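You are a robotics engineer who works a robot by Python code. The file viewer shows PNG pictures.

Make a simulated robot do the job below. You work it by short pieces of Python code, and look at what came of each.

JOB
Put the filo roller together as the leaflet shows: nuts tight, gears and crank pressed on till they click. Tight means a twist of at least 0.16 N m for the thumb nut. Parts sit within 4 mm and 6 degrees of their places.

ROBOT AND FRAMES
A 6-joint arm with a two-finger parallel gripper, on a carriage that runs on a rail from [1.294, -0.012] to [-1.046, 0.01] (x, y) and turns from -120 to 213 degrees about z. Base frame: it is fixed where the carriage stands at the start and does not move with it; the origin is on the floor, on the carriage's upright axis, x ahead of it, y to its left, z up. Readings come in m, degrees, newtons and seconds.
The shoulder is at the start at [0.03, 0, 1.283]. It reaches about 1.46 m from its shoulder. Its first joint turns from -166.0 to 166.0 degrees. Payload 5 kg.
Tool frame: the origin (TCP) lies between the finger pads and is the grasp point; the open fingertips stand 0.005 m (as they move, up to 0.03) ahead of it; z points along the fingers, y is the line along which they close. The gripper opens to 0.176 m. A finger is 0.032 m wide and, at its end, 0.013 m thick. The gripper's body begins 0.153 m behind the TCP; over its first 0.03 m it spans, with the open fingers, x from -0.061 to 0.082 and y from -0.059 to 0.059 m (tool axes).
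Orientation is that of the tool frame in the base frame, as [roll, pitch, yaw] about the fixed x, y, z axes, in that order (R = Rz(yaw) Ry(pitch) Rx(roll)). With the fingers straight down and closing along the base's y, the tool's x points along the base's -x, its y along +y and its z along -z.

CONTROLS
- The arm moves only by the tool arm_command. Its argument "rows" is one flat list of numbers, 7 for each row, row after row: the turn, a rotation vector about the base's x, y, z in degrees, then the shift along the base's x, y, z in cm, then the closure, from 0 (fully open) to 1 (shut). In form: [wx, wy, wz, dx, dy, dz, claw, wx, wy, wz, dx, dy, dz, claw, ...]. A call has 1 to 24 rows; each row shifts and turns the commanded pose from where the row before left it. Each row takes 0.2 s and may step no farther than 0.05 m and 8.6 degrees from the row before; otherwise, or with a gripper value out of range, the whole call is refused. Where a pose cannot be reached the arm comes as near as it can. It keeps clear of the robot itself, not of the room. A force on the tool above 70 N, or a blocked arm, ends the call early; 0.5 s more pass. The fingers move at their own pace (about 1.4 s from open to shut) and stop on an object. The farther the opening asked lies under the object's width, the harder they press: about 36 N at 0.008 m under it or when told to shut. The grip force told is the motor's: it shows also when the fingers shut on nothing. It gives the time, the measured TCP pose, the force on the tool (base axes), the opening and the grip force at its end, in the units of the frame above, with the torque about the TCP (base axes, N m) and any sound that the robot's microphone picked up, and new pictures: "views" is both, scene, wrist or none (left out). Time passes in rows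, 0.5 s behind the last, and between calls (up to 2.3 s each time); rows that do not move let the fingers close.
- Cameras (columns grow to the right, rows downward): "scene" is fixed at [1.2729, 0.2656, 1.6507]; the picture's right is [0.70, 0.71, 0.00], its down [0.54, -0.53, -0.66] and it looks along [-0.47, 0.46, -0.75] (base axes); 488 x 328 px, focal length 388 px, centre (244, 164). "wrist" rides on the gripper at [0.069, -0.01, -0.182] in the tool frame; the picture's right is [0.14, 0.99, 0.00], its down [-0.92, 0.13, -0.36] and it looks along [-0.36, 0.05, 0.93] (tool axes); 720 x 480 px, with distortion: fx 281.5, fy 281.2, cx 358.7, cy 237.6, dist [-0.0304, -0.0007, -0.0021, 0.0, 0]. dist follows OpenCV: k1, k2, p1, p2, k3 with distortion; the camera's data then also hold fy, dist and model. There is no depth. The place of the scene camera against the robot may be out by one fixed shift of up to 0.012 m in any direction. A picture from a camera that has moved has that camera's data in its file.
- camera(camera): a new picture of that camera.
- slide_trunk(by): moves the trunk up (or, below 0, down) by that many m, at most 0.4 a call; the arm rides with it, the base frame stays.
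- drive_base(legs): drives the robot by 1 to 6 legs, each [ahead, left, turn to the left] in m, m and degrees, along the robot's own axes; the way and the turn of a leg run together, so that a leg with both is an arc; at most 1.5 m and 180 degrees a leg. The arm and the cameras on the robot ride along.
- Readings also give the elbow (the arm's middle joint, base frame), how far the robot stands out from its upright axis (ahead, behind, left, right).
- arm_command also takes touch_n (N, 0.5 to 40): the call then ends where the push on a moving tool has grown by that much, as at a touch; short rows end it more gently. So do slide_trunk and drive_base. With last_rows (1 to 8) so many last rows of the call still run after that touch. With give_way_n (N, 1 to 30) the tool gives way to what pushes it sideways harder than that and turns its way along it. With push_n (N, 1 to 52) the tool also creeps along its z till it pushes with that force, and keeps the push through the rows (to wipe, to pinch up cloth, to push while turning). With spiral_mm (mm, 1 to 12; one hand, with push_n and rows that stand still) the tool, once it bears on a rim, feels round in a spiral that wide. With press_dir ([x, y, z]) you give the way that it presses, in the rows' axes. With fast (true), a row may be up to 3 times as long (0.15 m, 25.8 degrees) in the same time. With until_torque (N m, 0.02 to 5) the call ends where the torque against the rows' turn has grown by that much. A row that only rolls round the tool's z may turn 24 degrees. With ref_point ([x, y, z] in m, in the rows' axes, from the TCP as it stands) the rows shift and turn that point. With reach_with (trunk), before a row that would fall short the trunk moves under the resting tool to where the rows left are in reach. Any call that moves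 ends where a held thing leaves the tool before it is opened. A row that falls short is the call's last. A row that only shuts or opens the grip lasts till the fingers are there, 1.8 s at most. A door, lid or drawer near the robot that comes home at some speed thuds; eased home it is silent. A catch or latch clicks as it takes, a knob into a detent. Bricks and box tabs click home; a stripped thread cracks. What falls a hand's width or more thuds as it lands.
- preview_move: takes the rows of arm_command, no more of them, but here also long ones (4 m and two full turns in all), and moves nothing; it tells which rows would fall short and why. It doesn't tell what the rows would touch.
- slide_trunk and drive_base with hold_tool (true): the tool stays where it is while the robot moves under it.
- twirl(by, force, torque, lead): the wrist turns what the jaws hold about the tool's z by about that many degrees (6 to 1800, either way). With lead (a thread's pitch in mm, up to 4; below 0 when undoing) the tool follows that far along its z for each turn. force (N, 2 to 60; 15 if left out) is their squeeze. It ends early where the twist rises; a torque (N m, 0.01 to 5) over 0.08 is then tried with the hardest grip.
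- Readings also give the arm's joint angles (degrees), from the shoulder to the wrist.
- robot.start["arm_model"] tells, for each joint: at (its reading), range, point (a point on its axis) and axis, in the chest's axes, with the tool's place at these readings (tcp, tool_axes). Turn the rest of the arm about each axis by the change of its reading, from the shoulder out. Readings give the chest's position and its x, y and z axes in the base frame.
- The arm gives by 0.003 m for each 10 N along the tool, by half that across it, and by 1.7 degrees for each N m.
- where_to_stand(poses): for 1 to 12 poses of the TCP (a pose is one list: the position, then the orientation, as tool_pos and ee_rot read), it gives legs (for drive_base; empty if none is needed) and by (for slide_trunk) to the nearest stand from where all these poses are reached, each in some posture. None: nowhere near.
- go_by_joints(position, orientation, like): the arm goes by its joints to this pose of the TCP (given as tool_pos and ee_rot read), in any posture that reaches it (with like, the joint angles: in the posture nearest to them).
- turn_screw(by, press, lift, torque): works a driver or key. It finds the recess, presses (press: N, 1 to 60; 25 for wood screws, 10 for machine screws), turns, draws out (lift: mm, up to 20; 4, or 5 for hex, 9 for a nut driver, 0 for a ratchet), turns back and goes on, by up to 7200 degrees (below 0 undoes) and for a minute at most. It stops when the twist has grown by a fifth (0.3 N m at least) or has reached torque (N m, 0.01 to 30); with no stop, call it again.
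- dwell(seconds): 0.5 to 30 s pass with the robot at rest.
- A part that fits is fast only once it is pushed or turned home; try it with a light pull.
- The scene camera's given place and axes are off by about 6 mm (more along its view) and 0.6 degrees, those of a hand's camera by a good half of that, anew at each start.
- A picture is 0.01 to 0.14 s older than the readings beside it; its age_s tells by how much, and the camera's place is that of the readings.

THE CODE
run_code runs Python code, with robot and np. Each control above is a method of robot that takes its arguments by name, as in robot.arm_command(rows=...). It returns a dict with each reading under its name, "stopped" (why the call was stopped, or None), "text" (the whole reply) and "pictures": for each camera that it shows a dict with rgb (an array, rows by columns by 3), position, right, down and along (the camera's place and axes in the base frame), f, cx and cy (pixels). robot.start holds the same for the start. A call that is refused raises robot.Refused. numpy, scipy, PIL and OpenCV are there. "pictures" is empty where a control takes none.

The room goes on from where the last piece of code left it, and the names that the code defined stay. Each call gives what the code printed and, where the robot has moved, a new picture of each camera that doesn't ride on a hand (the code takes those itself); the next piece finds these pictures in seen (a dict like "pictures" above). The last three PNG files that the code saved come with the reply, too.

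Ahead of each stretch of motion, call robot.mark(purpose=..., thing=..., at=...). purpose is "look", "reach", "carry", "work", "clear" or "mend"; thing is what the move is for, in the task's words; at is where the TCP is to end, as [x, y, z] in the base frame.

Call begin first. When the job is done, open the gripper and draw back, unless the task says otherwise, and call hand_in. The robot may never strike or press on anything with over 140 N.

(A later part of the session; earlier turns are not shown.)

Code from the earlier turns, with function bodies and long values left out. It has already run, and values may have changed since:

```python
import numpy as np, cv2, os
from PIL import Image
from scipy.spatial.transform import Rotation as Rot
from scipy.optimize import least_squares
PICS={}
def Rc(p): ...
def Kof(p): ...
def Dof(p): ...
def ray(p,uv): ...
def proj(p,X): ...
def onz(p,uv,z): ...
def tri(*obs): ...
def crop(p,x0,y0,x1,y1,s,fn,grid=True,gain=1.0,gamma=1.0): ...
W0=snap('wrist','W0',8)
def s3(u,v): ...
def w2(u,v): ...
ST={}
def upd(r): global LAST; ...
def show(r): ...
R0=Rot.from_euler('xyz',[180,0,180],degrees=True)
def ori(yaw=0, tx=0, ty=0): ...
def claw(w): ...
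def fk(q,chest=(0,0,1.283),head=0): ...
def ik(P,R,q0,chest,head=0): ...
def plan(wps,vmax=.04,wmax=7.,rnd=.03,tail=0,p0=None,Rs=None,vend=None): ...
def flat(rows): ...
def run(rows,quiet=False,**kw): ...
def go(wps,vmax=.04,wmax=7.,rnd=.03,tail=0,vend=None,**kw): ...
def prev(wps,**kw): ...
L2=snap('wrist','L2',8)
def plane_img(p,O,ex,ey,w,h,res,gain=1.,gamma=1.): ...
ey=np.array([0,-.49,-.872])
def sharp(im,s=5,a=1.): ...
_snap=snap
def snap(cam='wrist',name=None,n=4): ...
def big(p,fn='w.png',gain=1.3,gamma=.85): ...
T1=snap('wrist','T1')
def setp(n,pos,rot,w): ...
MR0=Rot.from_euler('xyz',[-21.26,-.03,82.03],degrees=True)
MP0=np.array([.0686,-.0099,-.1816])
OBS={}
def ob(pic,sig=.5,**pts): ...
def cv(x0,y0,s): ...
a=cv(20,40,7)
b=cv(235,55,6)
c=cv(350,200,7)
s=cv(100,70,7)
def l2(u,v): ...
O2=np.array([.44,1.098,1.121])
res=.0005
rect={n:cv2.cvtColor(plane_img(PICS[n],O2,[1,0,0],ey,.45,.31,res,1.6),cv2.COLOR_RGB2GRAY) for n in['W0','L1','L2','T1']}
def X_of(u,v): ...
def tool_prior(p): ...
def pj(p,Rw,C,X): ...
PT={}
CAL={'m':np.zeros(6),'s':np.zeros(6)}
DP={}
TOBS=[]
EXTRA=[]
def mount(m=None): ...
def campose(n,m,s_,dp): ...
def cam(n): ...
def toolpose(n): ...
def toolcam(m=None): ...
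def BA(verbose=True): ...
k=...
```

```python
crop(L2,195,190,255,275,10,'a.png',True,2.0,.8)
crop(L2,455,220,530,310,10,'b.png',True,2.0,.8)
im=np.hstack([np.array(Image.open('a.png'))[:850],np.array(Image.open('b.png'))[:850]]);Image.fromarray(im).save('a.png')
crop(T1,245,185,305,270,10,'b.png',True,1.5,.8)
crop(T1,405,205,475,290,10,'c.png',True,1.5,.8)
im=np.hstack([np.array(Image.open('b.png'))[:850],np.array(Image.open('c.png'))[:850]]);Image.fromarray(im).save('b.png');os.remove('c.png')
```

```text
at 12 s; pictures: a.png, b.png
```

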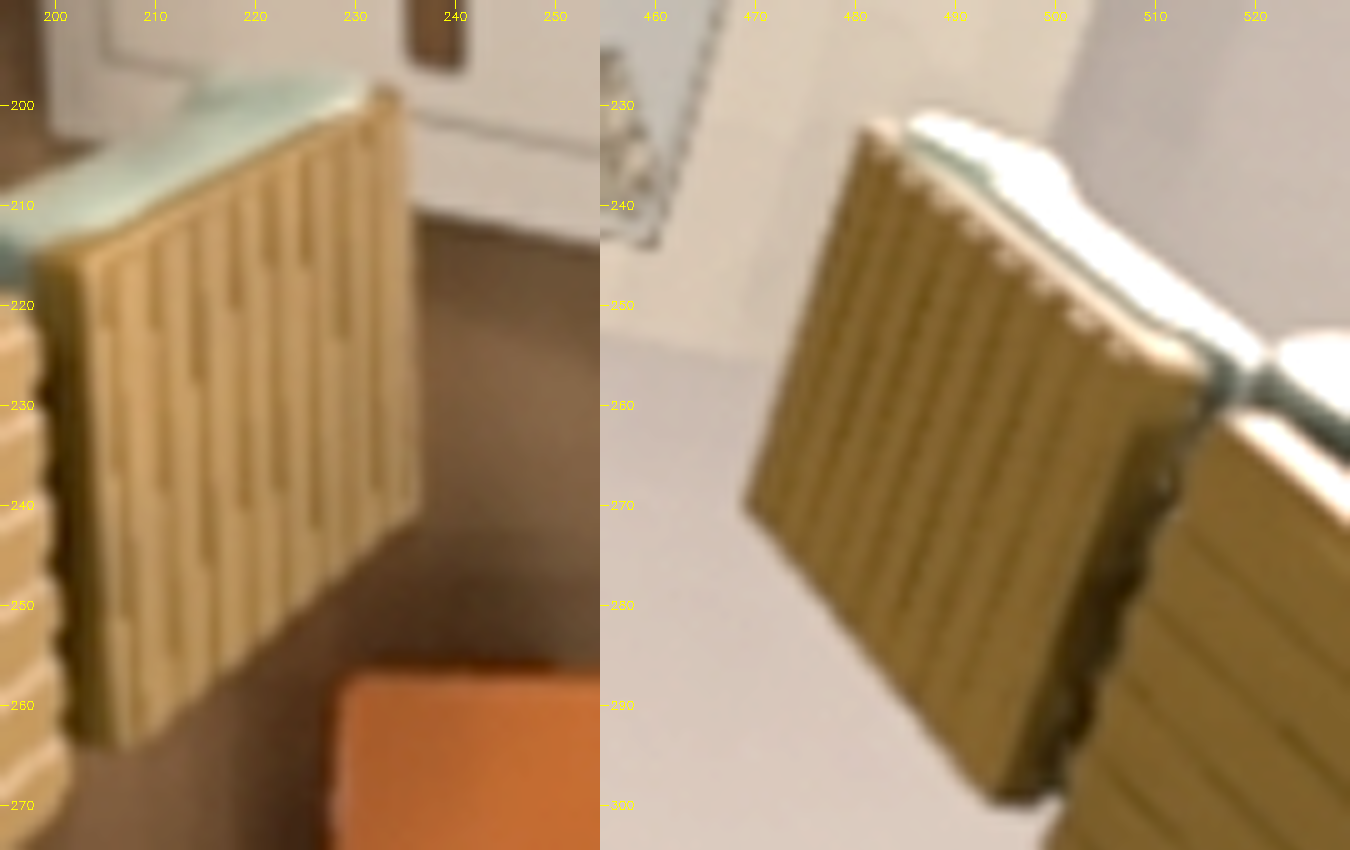

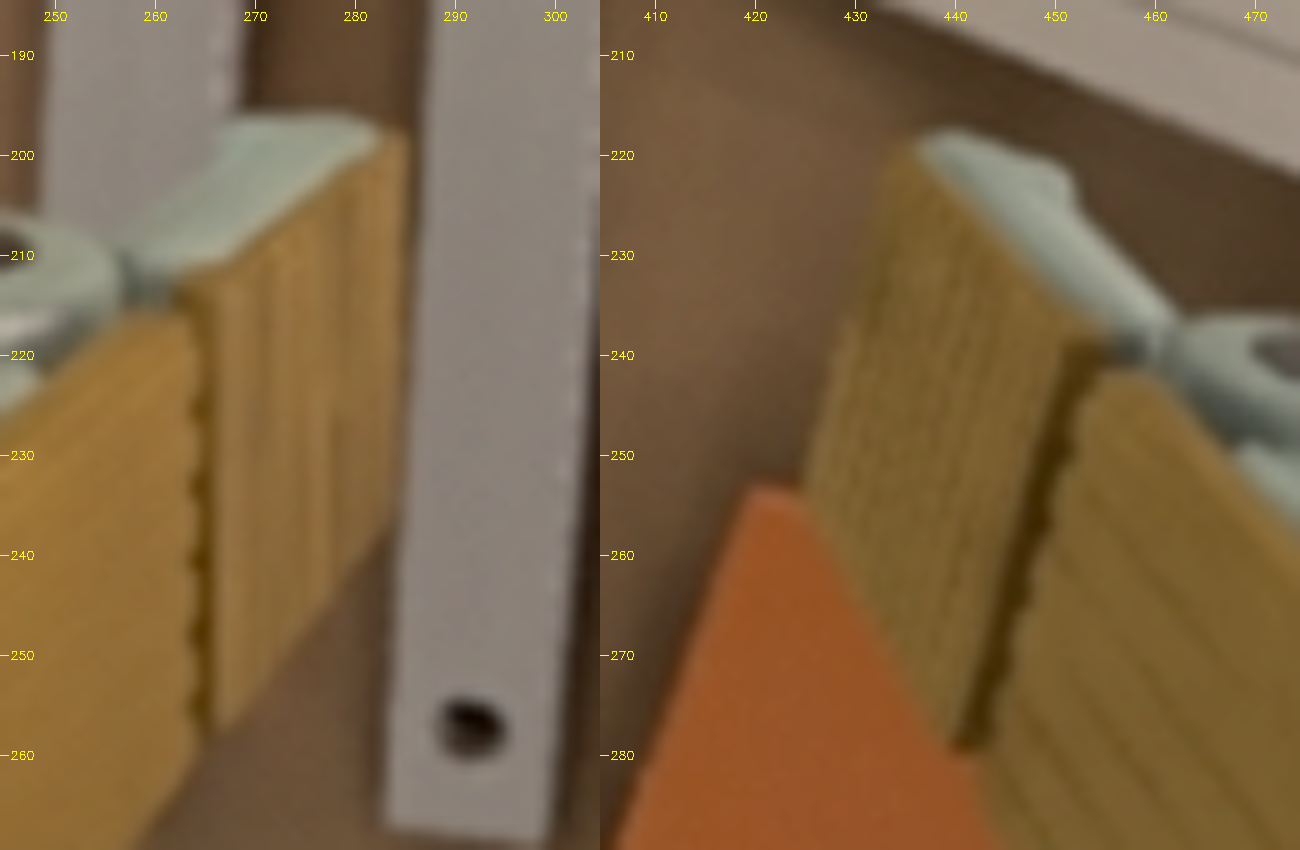

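```python
def pads(w,LT,LB,RT,RB):
    tc=toolcam();out=[]
    for uv,sy in((LT,-1),(LB,-1),(RT,1),(RB,1)):
        o,d=ray(tc,uv);out.append(o+d*(sy*w/2-o[1])/d[1])
    return (np.array(out)*1000).round(1)
print(pads(.1759,(234.8,199.6),(236.3,241.2),(480.6,232.8),(468.7,270.2)))
print(pads(.1759,(203,215.5),(207,264.5),(509.5,258.5),(493.5,299.8)))
print(pads(.1151,(285.2,198.6),(284.2,236.2),(433.8,220),(424.6,254)))
def padfit(w,LT,LB,RT,RB):
    uv=np.array([LT,LB,RT,RB])
    def f(x): return (proj(toolcam(),[[x[0]+x[3],x[1]-w/2,x[2]],[x[0]-x[3],x[1]-w/2,x[2]],[x[0]+x[3],x[1]+w/2,x[2]],[x[0]-x[3],x[1]+w/2,x[2]]])-uv).ravel()
    s=least_squares(f,[0,0,.01,.016],x_scale=.001);return (s.x*1000).round(1),s.fun.round(1)
print(padfit(.1759,(234.8,199.6),(236.3,241.2),(480.6,232.8),(468.7,270.2)))
print(padfit(.1759,(203,215.5),(207,264.5),(509.5,258.5),(493.5,299.8)))
print(padfit(.1151,(285.2,198.6),(284.2,236.2),(433.8,220),(424.6,254)))
```

```text
[[ 10.1 -88.    7.9]
 [-22.6 -88.    9. ]
 [ 12.6  88.   -1.6]
 [-17.6  88.   -1.4]]
[[ 11.6 -88.  -36.1]
 [-20.1 -88.  -35.3]
 [ 12.3  88.  -43.2]
 [-16.2  88.  -42.6]]
[[  9.5 -57.5  31. ]
 [-23.7 -57.5  33.3]
 [ 13.1  57.5  13.5]
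 [-16.1  57.5  15.5]]
(array([-4.2,  2.3,  2.9, 15.6]), array([ 0.3,  0.3, -0.3, -0.1,  0. , -0.3, -0. ,  0.2]))
(array([ -2.9,   2. , -39.7,  14.9]), array([ 0.2,  1.6, -0.5,  0.3,  0.1, -1.8,  0.2, -0.2]))
(array([-3.7,  2.3, 21.9, 15.1]), array([ 0.3,  0.7, -0.4, -0.1, -0.2, -0.8,  0.3,  0.2]))
at 12 s; pictures: none, as the robot has not moved
```

```python
TOBS[:]=[((234.8,199.6),(.0156,-.088,.005),.8),((236.3,241.2),(-.0156,-.088,.005),.8),((480.6,232.8),(.0156,.088,.005),.8),((468.7,270.2),(-.0156,.088,.005),.8)]
BA()
for k in PT:
    if not k.startswith('lf'): print(k,(PT[k]*1000).round(1))
print(padfit(.1151,(285.2,198.6),(284.2,236.2),(433.8,220),(424.6,254)))
def top(n,x0,x1,y0,y1,z,res=.0002,gain=1.4,gamma=.8,fn=None,marks=(),step=.01):
    im=plane_img(cam(n),[x0,y1,z],[1,0,0],[0,-1,0],x1-x0,y1-y0,res,gain,gamma).copy()
    for x in np.arange(np.ceil(x0/step)*step,x1,step):
        u=int(round((x-x0)/res));cv2.line(im,(u,0),(u,8),(255,255,0),1);cv2.putText(im,'%d'%round(x*1000),(u-14,20),0,.4,(255,255,0),1)
    for y in np.arange(np.ceil(y0/step)*step,y1,step):
        v=int(round((y1-y)/res));cv2.line(im,(0,v),(8,v),(255,255,0),1);cv2.putText(im,'%d'%round(y*1000),(10,v+4),0,.4,(255,255,0),1)
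    for m in marks: cv2.drawMarker(im,(int(round((m[0]-x0)/res)),int(round((y1-m[1])/res))),(0,255,0),cv2.MARKER_CROSS,14,1)
    if fn: Image.fromarray(im).save(fn)
    return im
top('T1',.78,1.02,.80,.94,.864,fn='a.png');top('L2',.78,1.02,.80,.94,.864,fn='b.png',gain=2);top('S0',.78,1.02,.80,.94,.864,fn='c.png');
```

```text
mount mm [ 4.6  1.3 -4.6] [0.5 0.5 0.5] deg [ 0.11 -0.01  0.07] [0.11 0.12 0.08]
scene [ 0.8 -2.1 -3.6] [-0.66 -0.19  0.25]
L1 21 rms 0.03 [-0.4 -0.  -0.1] [-0.    0.02 -0.  ] []
L2 29 rms 0.34 [ 0.1 -1.   0.3] [-0.03  0.01 -0.01] [('trayBR', 1.4)]
S0 26 rms 0.45   [('trayFR', 1.5)]
T1 36 rms 0.35 [ 0.3  0.6 -0.1] [ 0.   -0.03 -0.  ] []
W0 58 rms 0.30 [-0.1  0.4 -0.1] [0.03 0.01 0.04] [('trayFR', 1.5)]
baseBL [630.3 701.8 866.4]
baseBR [865.3 705.8 865. ]
baseFL [630.  554.9 864.3]
baseFR [865.9 557.1 864.6]
crank [1046.   822.6  863.9]
footBL [652.7 660.2 900. ]
footBR [843.8 663.  898.9]
footFL [654.1 595.6 901.6]
footFR [843.5 599.1 898.4]
nutA [908.4 683.  862.9]
nutB [1000.5  573.6  859.9]
pinBL [703.1 688.9 876.4]
pinBR [793.1 689.5 877.7]
pinFL [703.5 571.3 876.4]
pinFR [793.9 570.8 876.9]
purple [1074.   552.3  860. ]
red [913.6 601.5 861.1]
sA0 [785.7 754.4 855.4]
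sB0 [785.1 793.4 855.3]
sB1 [975.  792.2 855.3]
tipBR [843.8 661.8 997.4]
tipFR [845.6 598.3 996. ]
trayBL [812.4 908.1 869.5]
trayBR [973.4 905.2 863. ]
trayFL [811.5 826.6 858.5]
trayFR [971.4 822.2 859.7]
(array([ 0.6,  0.2, 23.3, 15.1]), array([ 0.3,  0.7, -0.4, -0.1, -0.2, -0.8,  0.3,  0.2]))
at 12 s; pictures: a.png, b.png, c.png
```

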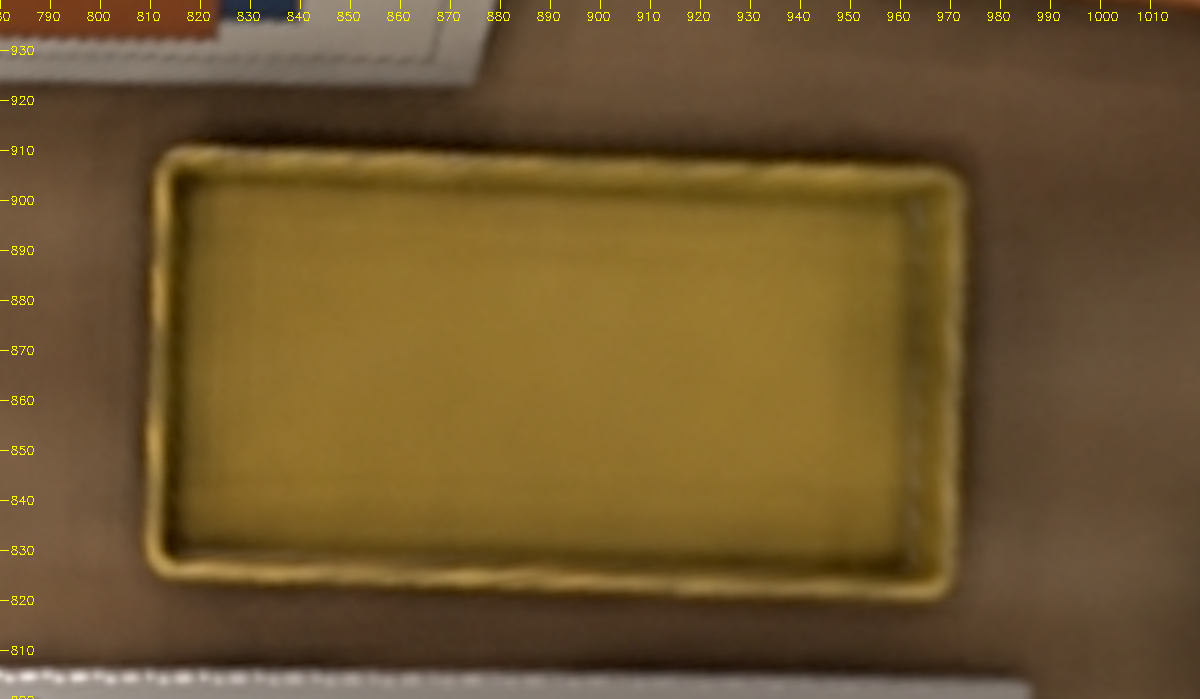

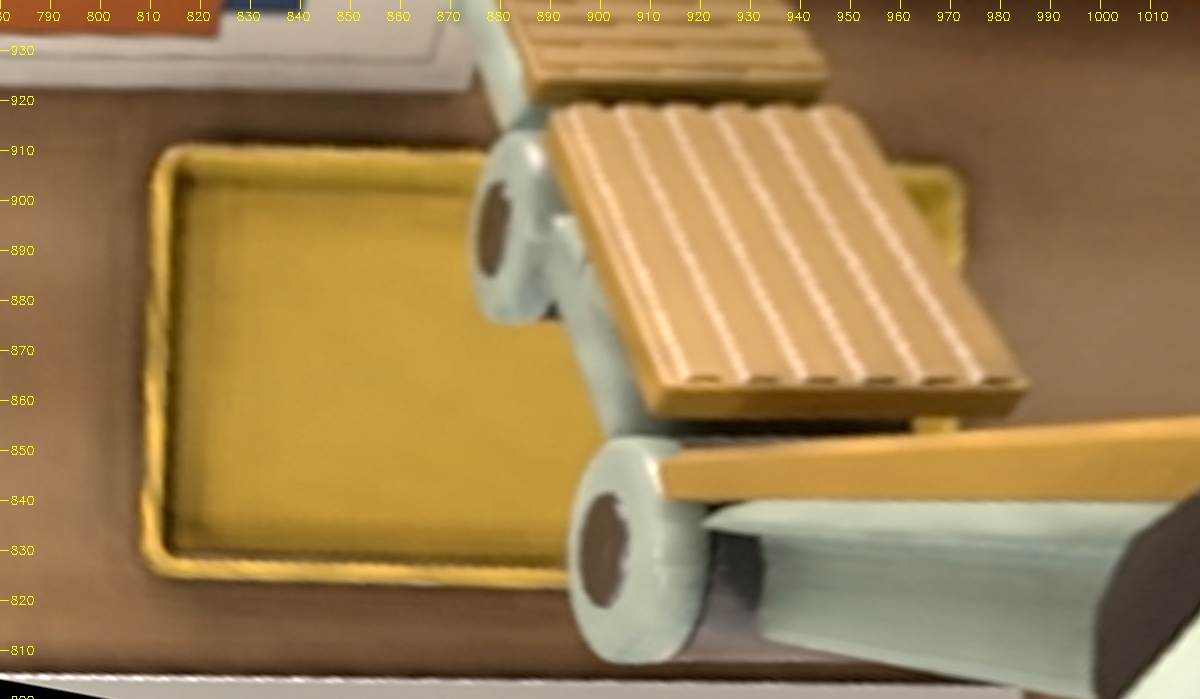

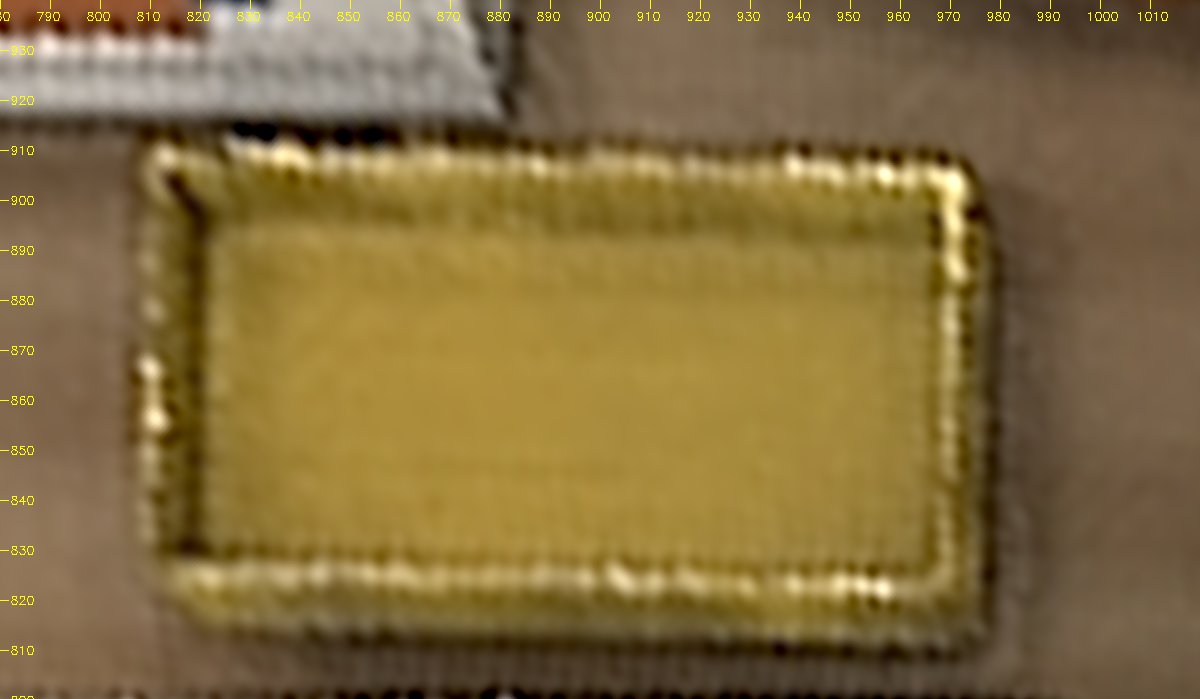

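```python
def tipz(w): return .030-93e-3+np.sqrt(93e-3**2-(w/2-.0246)**2)
def run(rows,quiet=False,**kw):
    for i in range(0,len(rows),24):
        ch=rows[i:i+24];p=ST['p'].copy();R=ST['R']
        for r_ in ch: p=p+np.array(r_[3:6])/100;R=Rot.from_rotvec(np.radians(r_[:3]))*R
        r=upd(robot.arm_command(rows=flat(ch),**kw));ST['claw']=ch[-1][6];ST['rp']=ST['p'].copy();ST['rR']=ST['R']
        d=ST['p']-p;dr=(ST['R']*R.inv()).as_rotvec()
        soft=any(k in kw for k in('push_n','give_way_n','ref_point'))
        if not r['stopped'] and not soft and np.linalg.norm(d)<.003 and np.linalg.norm(dr)<.015:
            ST['p']=p+.25*d;ST['R']=Rot.from_rotvec(.25*dr)*R
        if r['stopped']: break
    if not quiet: show(r);print('   reading-plan mm',(d*1e3).round(1),'deg',np.degrees(dr).round(2),'est',(ST['p']*1e3).round(1))
    return r
def snap(cam='wrist',name=None,n=4):
    p=_snap(cam,None,n); p['tp']=ST['p'].copy(); p['tR']=ST['R'].as_matrix(); p['w']=ST['w']
    if name: PICS[name]=p; DP.pop(name,None)
    return p
def sync(n): ST['p'],ST['R']=toolpose(n)
def grip(w,n=1,**kw): return run([[0]*6+[claw(w)]]*n,**kw)
sync('T1')
g=np.array([.897,.8654,.8835])
robot.mark(purpose='reach',thing='tray',at=list(g))
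r=go([(g+[0,0,.05],ori(-1.6),claw(.095)),(g,None,None)],vmax=.03,vend=.15)
T2=snap('wrist','T2');big(T2)
```

```text
t 13.9 stop None pos [0.8962, 0.8642, 0.8834] rot [180.0, 0.3, 178.5] F [0.4, 0.3, -0.1] T [0.0, -0.01, -0.02] w 0.0952 g 0.1 J [-59.8, 67.6, 0.0, 63.0, -0.2, 49.1, 61.5]
   | joints allow a turn about the tool's z of: [110.0, -230.0]
   reading-plan mm [-0.8 -1.2 -0.1] deg [-0.01 -0.3   0.1 ] est [896.8 865.1 883.5]
at 14 s; pictures: scene, w.png
```

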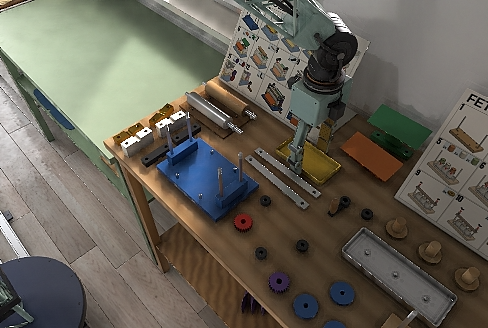

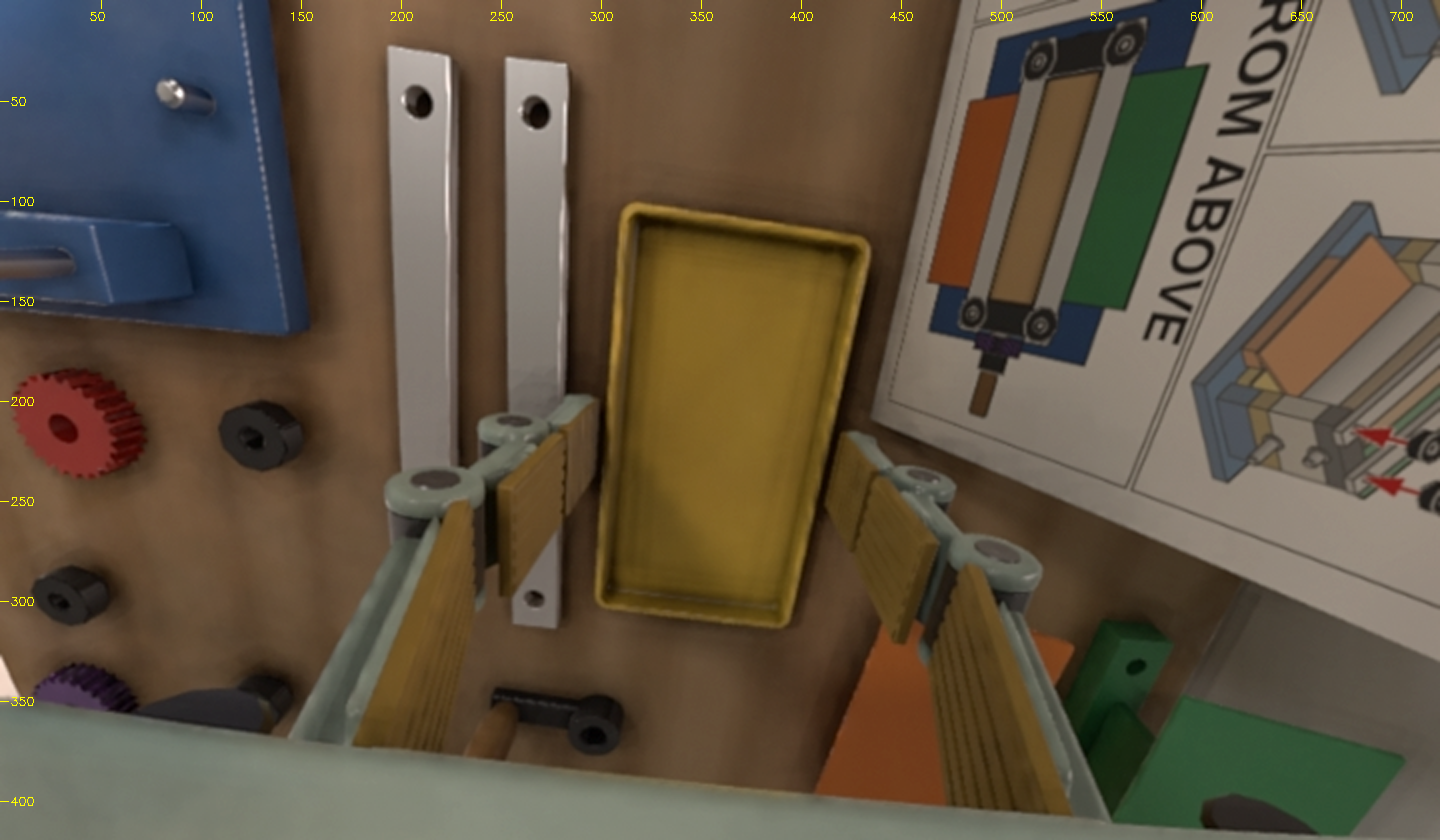

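```python
r=grip(.080)
T3=snap('wrist','T3')
if .08<r['width']<.09 and r['grip_force']>5:
    robot.mark(purpose='carry',thing='tray',at=[.7545,.63,.96])
    r=go([([.897,.86,.965],None,None),([.757,.78,.97],ori(.5),None),([.7545,.63,.96],None,None)],vmax=.035,rnd=.05)
    T4=snap('wrist','T4');big(T4)
```

```text
t 14.8 stop None pos [0.8962, 0.8641, 0.8836] rot [180.0, 0.3, 178.5] F [-0.3, -0.8, -0.2] T [-0.01, 0.0, -0.02] w 0.0862 g 20.2 J [-59.8, 67.6, 0.0, 63.0, -0.2, 49.2, 61.5]
   | mean force: [-0.09, 0.09, 0.09]
   | joints allow a turn about the tool's z of: [110.0, -230.0]
   reading-plan mm [-0.6 -1.   0.1] deg [-0.01 -0.22  0.07] est [896.6 864.8 883.5]
t 18.2 stop None pos [0.7532, 0.6299, 0.9595] rot [-179.8, -0.1, -179.6] F [-0.7, -0.2, -1.3] T [-0.05, -0.01, -0.01] w 0.0862 g 20.8 J [-60.1, 45.9, 0.0, 109.8, 0.2, 24.6, 59.4]
   | joints allow a turn about the tool's z of: [110.0, -230.0]
   reading-plan mm [-1.3 -0.1 -0.5] deg [-0.2  0.1 -0.1] est [754.2 630.  959.9]
at 18 s; pictures: scene, w.png
```

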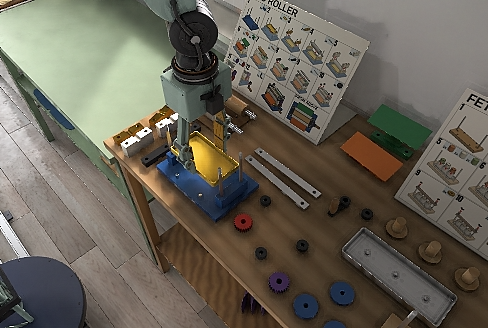

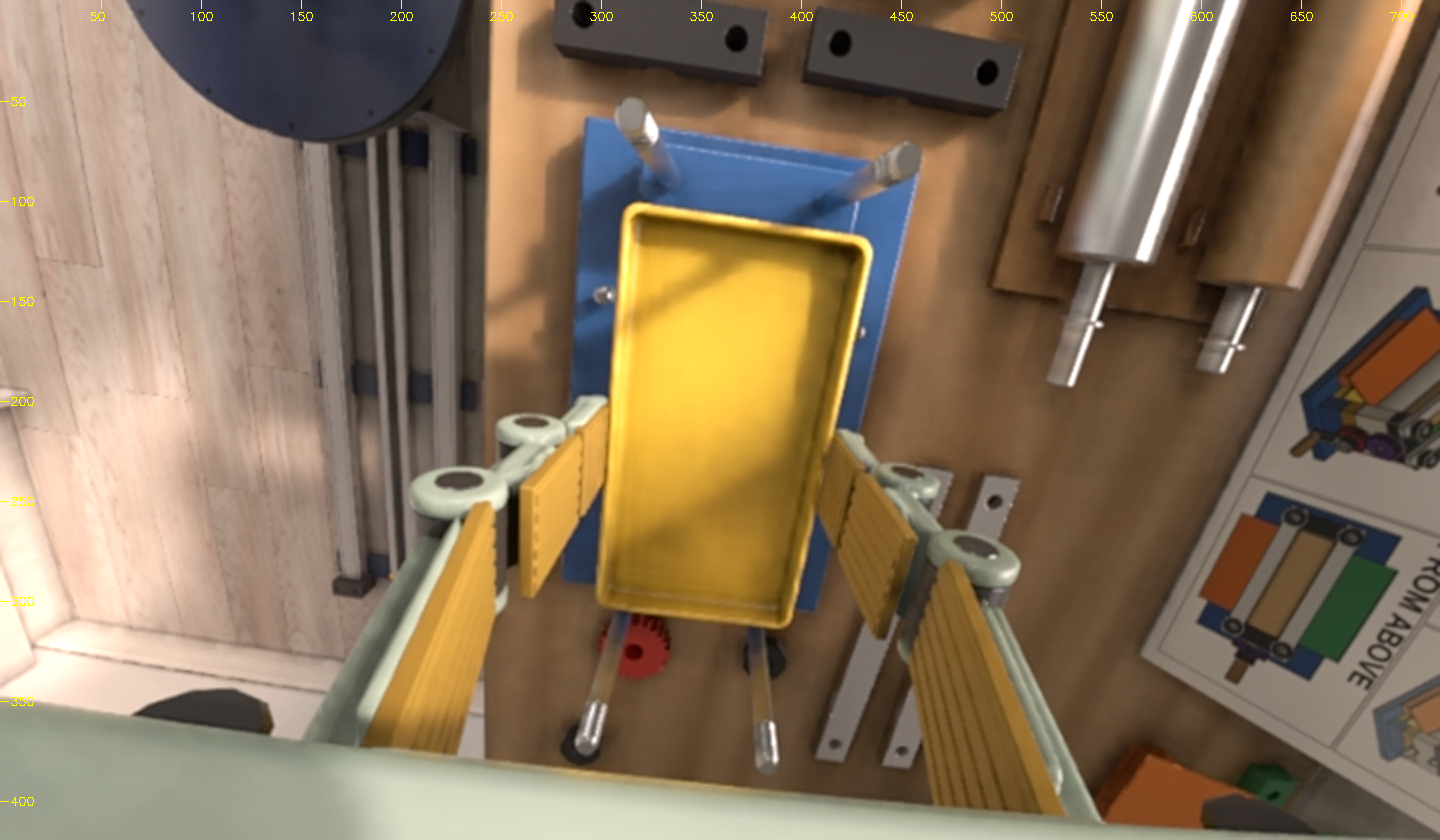

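```python
crop(T4,265,0,525,160,5.5,'a.png',True,1.2,.8)
crop(T4,270,220,530,400,5.5,'b.png',True,1.3,.8)
crop(T2,0,15,300,325,4.5,'c.png',True,1.3,.8)
```

```text
at 18 s; pictures: a.png, b.png, c.png
```

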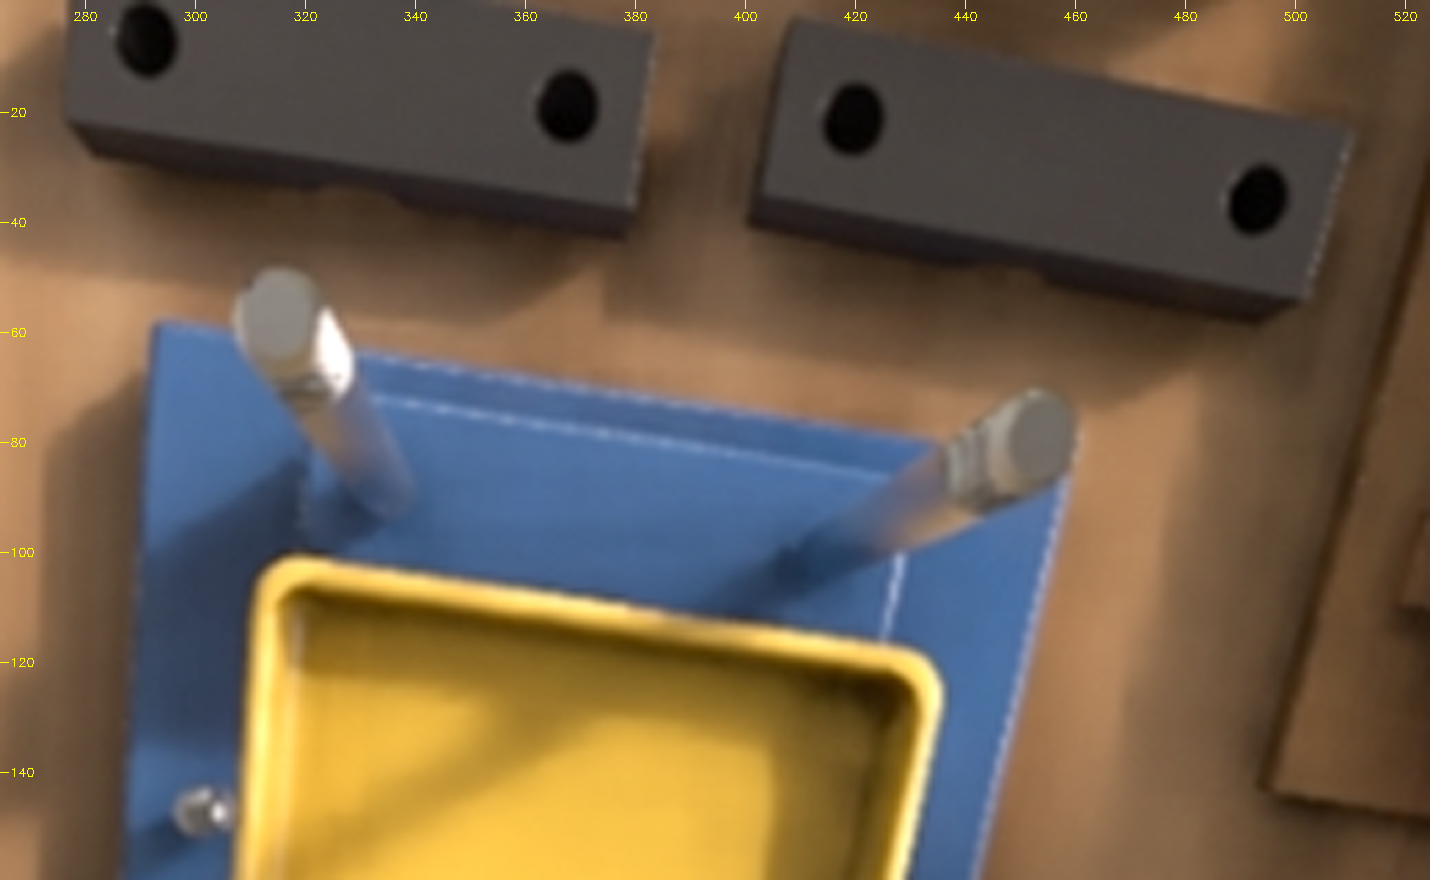

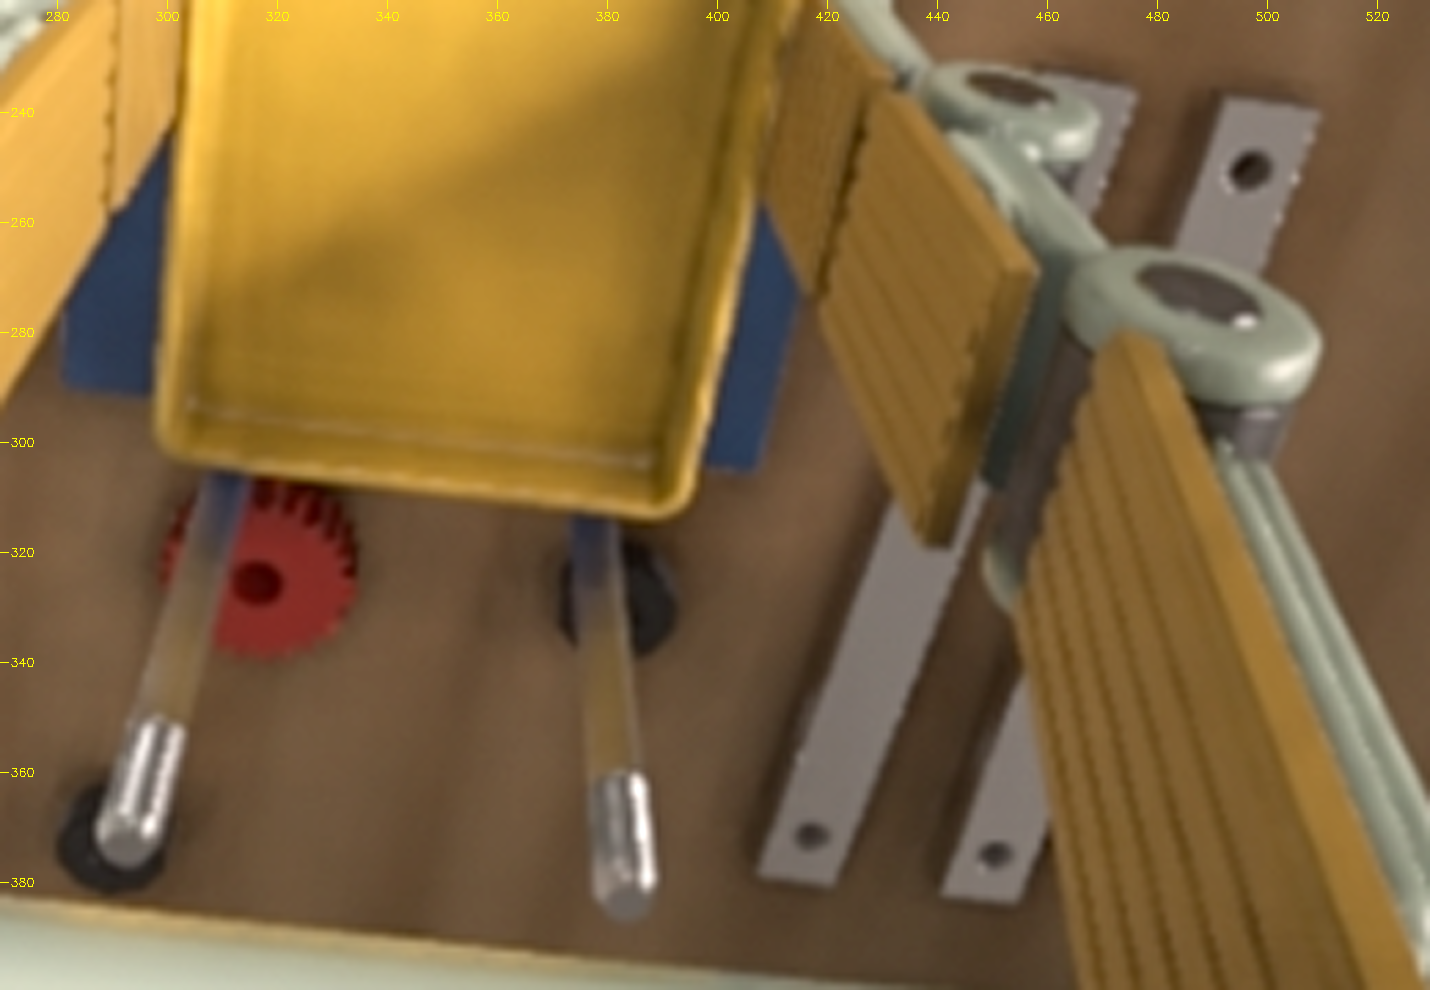

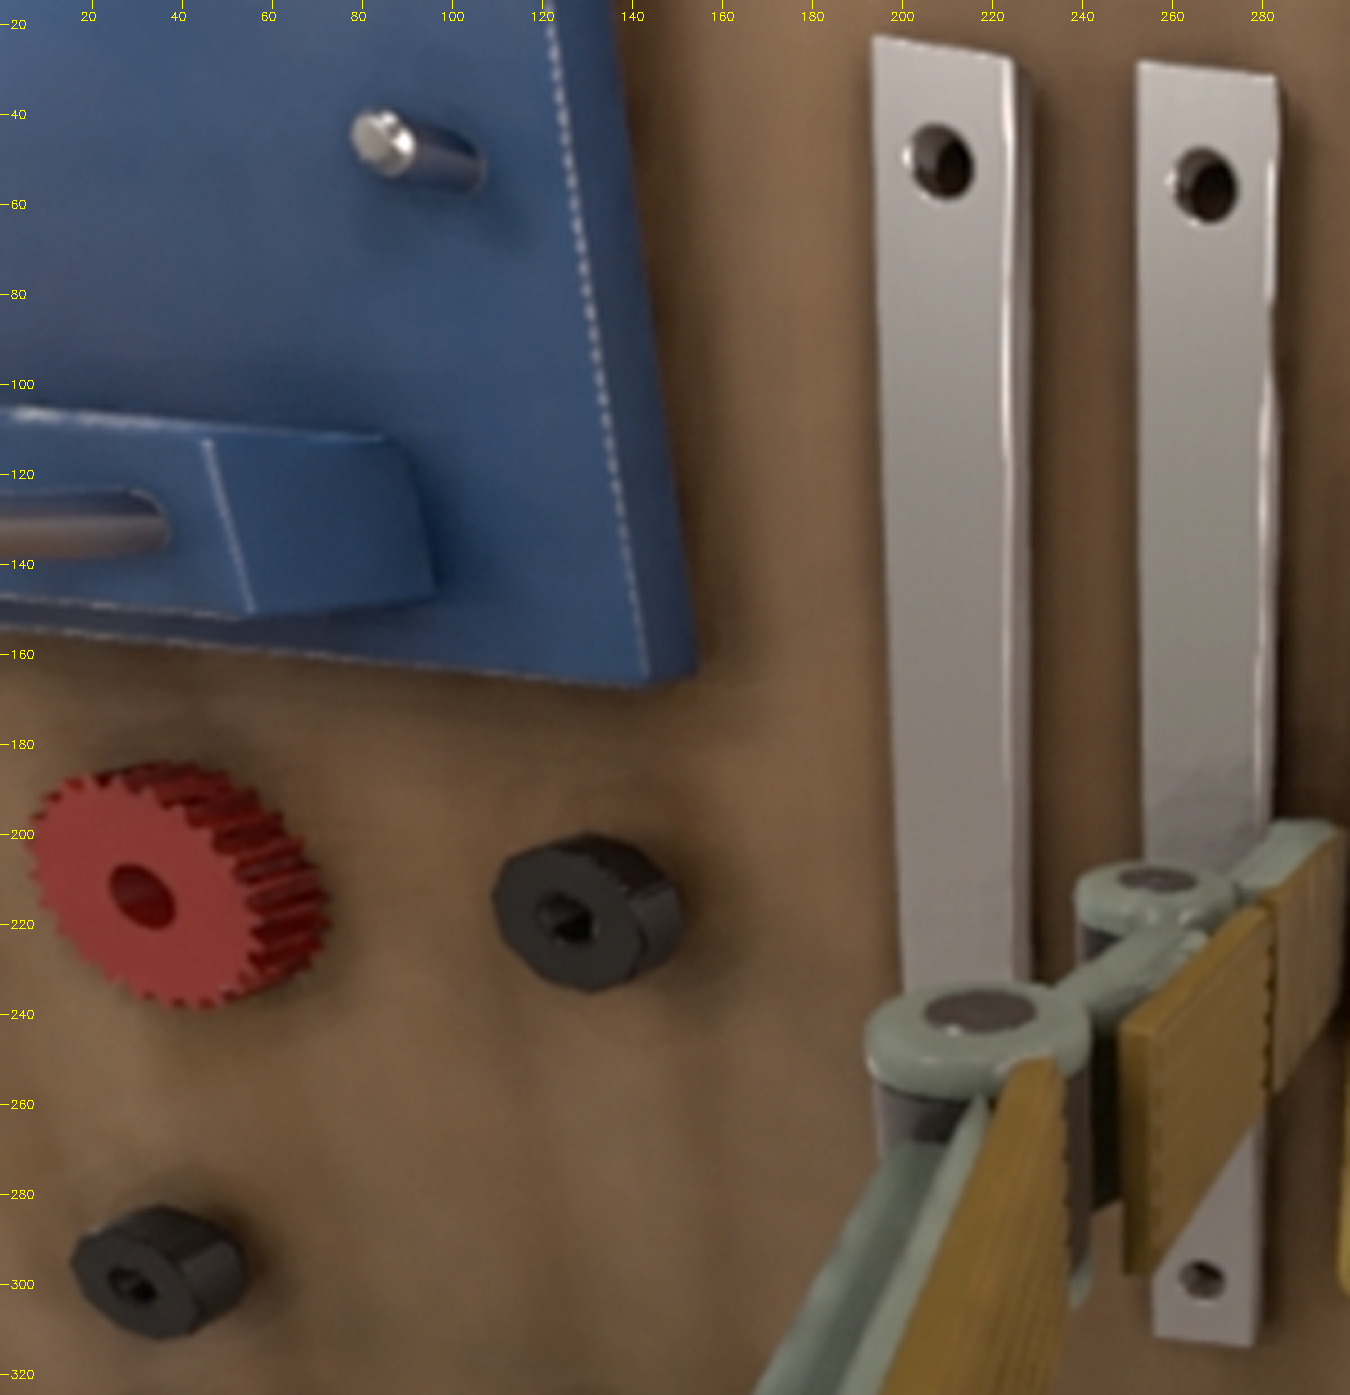

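```python
a=cv(265,0,5.5);b=cv(270,220,5.5);c=cv(0,15,4.5)
ob('T4',.5,tipFL=a(279,313),tipBL=a(1036,432),tipFR=b(126,846),tipBR=b(624,899),red=b(257,583),sB0=b(1249,170),sB1=b(995,854),sA1=b(811,835),baseFL=a(154,321),baseFR=b(63,391),baseBR=b(757,472),pinFL=a(196,811),cA0=a(147,39),cA1=a(568,106),cB0=a(854,118),cB1=a(1258,199))
ob('T2',.5,pinBR=c(373,140),baseBR=c(648,686),red=c(142,897),nutA=c(566,918),nutB=c(131,1284),sA0=c(939,161),sB0=c(1204,185),sB1=c(1202,1279),pedBRi=c(205,432),pedBRo=c(253,616),crank=(296.3,367.2))
ob('T2',1.,footBR=c(140,523))
a=cv(20,40,7);c=cv(350,200,7);s=cv(100,70,7)
ob('T1',.6,tipBR=a(176,686),pinFR=a(348,195),pinBR=a(1190,297),pedBRi=a(1017,573),pedBRo=a(1040,755),nutA=a(1248,1088))
ob('W0',.6,tipFL=c(564,483),tipFR=c(364,1244),tipBR=c(649,1270),sA1=c(672,1223),cA1=c(563,12),cB0=c(744,17),cB1=c(1002,56),cA0=cv(190,180,3.5)(708,58))
ob('S0',.7,tipBR=s(983,584),tipFR=s(836,692),tipFL=s(472,390),tipBL=s(613,303),cA0=s(327,622),cA1=s(463,536),cB0=s(541,473),cB1=s(667,396),sA1=s3(906,609))
for k in list(OBS):
    if k[1].startswith('tray'): del OBS[k]
def basec(X):
    t=[X('tip'+k) for k in('FL','BL','FR','BR')];f=[X('foot'+k) for k in('FL','BL','FR','BR')];p=[X('pin'+k) for k in('FL','BL','FR','BR')];bb=[X('base'+k) for k in('FL','BL','FR','BR')]
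    o=[]
    for q in(t,f,p,bb):
        o+=[(q[i][2]-q[0][2])/.0003 for i in(1,2,3)]+list((q[0]+q[3]-q[1]-q[2])[:2]/.0003)+[np.dot(q[2]-q[0],q[1]-q[0])/np.linalg.norm(q[2]-q[0])/.0003]
    for i in range(4): o+=list((t[i]-f[i])[:2]/.0003)
    o+=list((sum(t)-sum(p))[:2]/4/.0003)+list((sum(t)-sum(bb))[:2]/4/.0005)
    return np.array(o)
EXTRA[:]=[basec]
BA()
for k in sorted(PT):
    if not k.startswith(('lf','tray')): print(k,(PT[k]*1000).round(1))
def baseinfo():
    global BC,BYAW,EX,EY
    t=[PT['tip'+k] for k in('FL','BL','FR','BR')];BC=np.mean(t,0);d=t[2]+t[3]-t[0]-t[1];BYAW=np.degrees(np.arctan2(d[1],d[0]))
    EX=np.array([np.cos(np.radians(BYAW)),np.sin(np.radians(BYAW)),0]);EY=np.array([-EX[1],EX[0],0])
    print('base',(BC*1e3).round(1),'yaw',round(BYAW,2),'pitch',np.linalg.norm(d)/2*1e3,np.linalg.norm(t[1]+t[3]-t[0]-t[2])/2*1e3)
baseinfo()
print([ (n,(toolpose(n)[0]*1e3).round(1),np.degrees((toolpose(n)[1]*R0.inv()).as_rotvec()).round(2)) for n in('T2','T4')])
top('T4',.63,.87,.56,.70,.864+toolpose('T4')[0][2]-toolpose('T2')[0][2],fn='a.png',gain=1.1,marks=[BC+sx*.081*EX+sy*.043*EY for sx in(-1,0,1) for sy in(-1,0,1)]);
```

```text
mount mm [ 4.5  1.4 -4.6] [0.5 0.4 0.5] deg [0.15 0.02 0.05] [0.08 0.09 0.07]
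scene [-2.5 -3.8 -2.3] [-0.67 -0.36  0.08]
L1 21 rms 0.04 [-0.3 -0.  -0.1] [-0.    0.02 -0.  ] []
L2 26 rms 0.26 [ 0.2 -0.9  0.3] [-0.03 -0.   -0.01] []
S0 29 rms 0.51   [('tipFL', 1.4)]
T1 34 rms 0.56 [ 0.4  0.7 -0.3] [ 0.   -0.01  0.01] [('nutB', 3.1)]
T2 12 rms 0.37 [-0.3  0.   0.3] [ 0.01 -0.01 -0.02] []
T4 16 rms 0.20 [-0.1 -0.2 -0.4] [-0.01  0.03  0.01] []
W0 62 rms 0.36 [0.1 0.5 0.3] [ 0.03 -0.01  0.03] [('footFL', 1.5)]
baseBL [630.2 703.5 864.3]
baseBR [865.6 705.6 864.3]
baseFL [631.5 554.7 864.3]
baseFR [867.  556.8 864.4]
cA0 [594.7 551.5 865.5]
cA1 [594.4 615.3 865.9]
cB0 [589.6 658.3 866.3]
cB1 [590.2 722.2 866.3]
crank [1046.   821.9  862.6]
footBL [652.7 660.9 897.9]
footBR [843.8 662.4 897.8]
footFL [653.2 597.1 897.9]
footFR [844.2 598.5 897.9]
nutA [908.2 682.8 862.7]
nutB [999.3 572.6 862.6]
pedBRi [831.6 672.2 894.5]
pedBRo [855.  674.1 895.8]
pinBL [703.  688.4 878.1]
pinBR [793.3 688.8 878.2]
pinFL [703.6 570.3 878.1]
pinFR [793.9 570.7 878.1]
purple [1074.1  552.   859.7]
red [913.8 601.4 861. ]
sA0 [785.7 754.5 855.3]
sA1 [975.6 744.5 855.2]
sB0 [785.  793.5 855.2]
sB1 [975.  792.  855.2]
tipBL [652.7 660.9 999.2]
tipBR [843.7 662.3 999.3]
tipFL [653.2 597.1 999.3]
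tipFR [844.2 598.5 999.3]
base [748.4 629.7 999.3] yaw 0.41 pitch 191.04942752960477 63.804893669564265
[('T2', array([896.7, 865.7, 883.7]), array([ 0.06, -0.19, -1.63])), ('T4', array([753.6, 630.4, 959.5]), array([-0.1 ,  0.1 ,  0.44]))]
at 18 s; pictures: a.png
```

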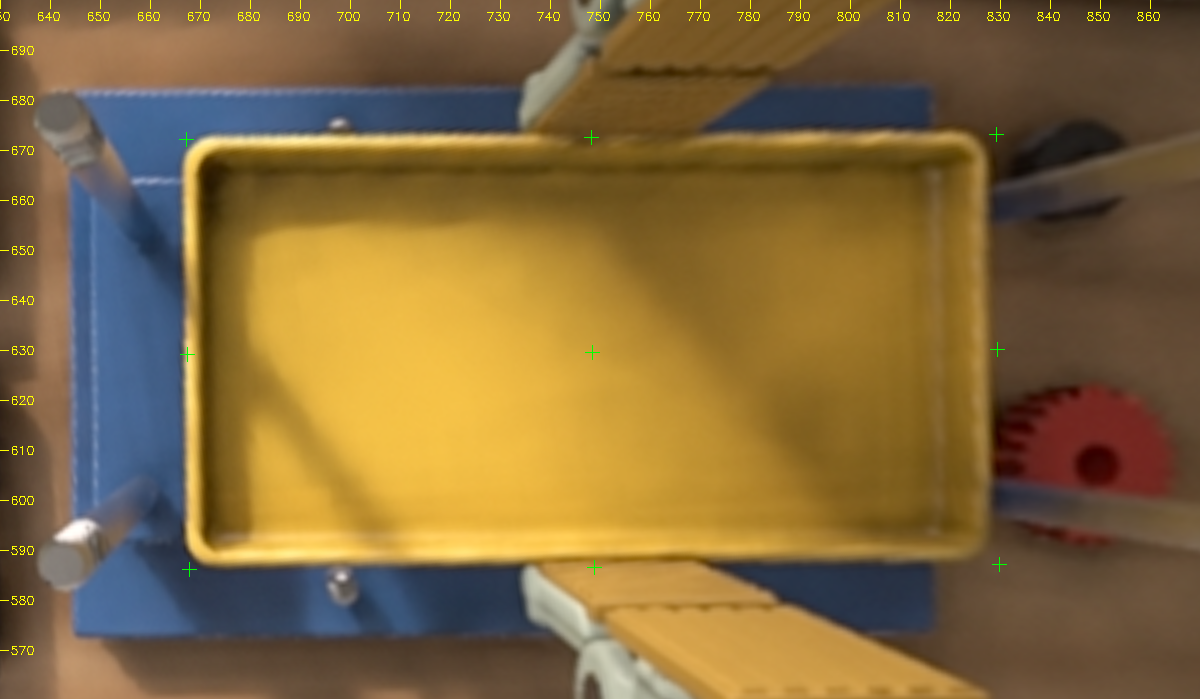

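```python
def line(d,step,c=None):
    d=np.array(d,float);n=max(1,int(np.ceil(np.linalg.norm(d)/step-1e-6)));return [[0,0,0,*(d/n*100),ST['claw'] if c is None else c]]*n
sync('T4')
robot.mark(purpose='carry',thing='tray',at=[.7546,.6296,.898])
rows=line([.001,-.0008,-.018],.009)+line([0,0,-.038],.005)+line([0,0,-.009],.0015)
r=run(rows,touch_n=2.5)
T5=snap('wrist','T5');big(T5)
```

```text
t 21.4 stop stopped in row 13: the force on the tool changed by as much as was asked; the commanded pose now lies on the row's line, as far along as the tool got pos [0.7543, 0.6287, 0.9029] rot [-179.8, -0.1, -179.6] F [0.0, -1.2, -1.0] T [-0.01, -0.03, 0.0] w 0.0862 g 21.2 J [-59.9, 50.4, 0.0, 109.7, 0.2, 20.1, 59.3]
   | joints allow a turn about the tool's z of: [110.0, -230.0]
   | stopped in row 13: the force on the tool changed by as much as was asked; the commanded pose now lies on the row's line, as far along as the tool got
   reading-plan mm [-0.3 -0.9  8.4] deg [-0.1   0.   -0.04] est [754.3 628.7 902.9]
at 21 s; pictures: scene, w.png
```

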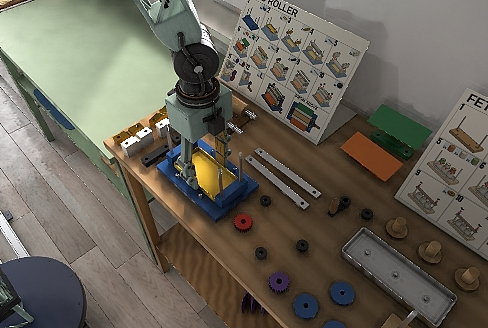

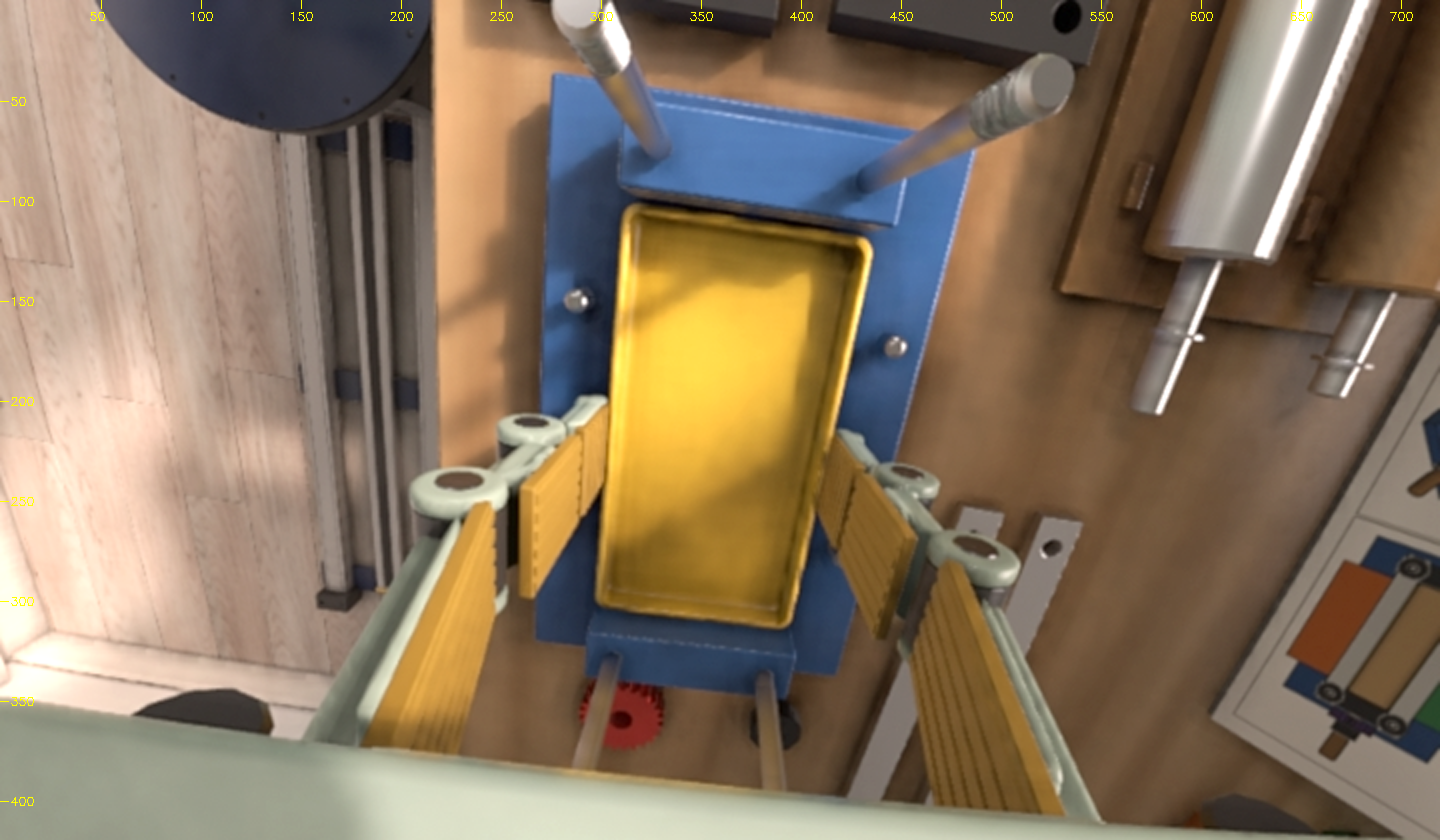

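```python
r=run(line([0,0,-.008],.0014),touch_n=4)
```

```text
t 22.6 stop stopped in row 4: the force on the tool changed by as much as was asked; the commanded pose now lies on the row's line, as far along as the tool got pos [0.7556, 0.6273, 0.9029] rot [179.8, 0.1, -179.5] F [0.0, -0.2, -0.3] T [-0.01, -0.02, -0.02] w 0.0862 g 20.8 J [-60.0, 50.4, 0.0, 109.9, 0.0, 19.6, 59.5]
   | joints allow a turn about the tool's z of: [110.0, -230.0]
   | stopped in row 4: the force on the tool changed by as much as was asked; the commanded pose now lies on the row's line, as far along as the tool got
   reading-plan mm [ 1.3 -1.4  8. ] deg [ 0.4 -0.2  0.1] est [755.6 627.3 902.9]
at 23 s; pictures: scene
```

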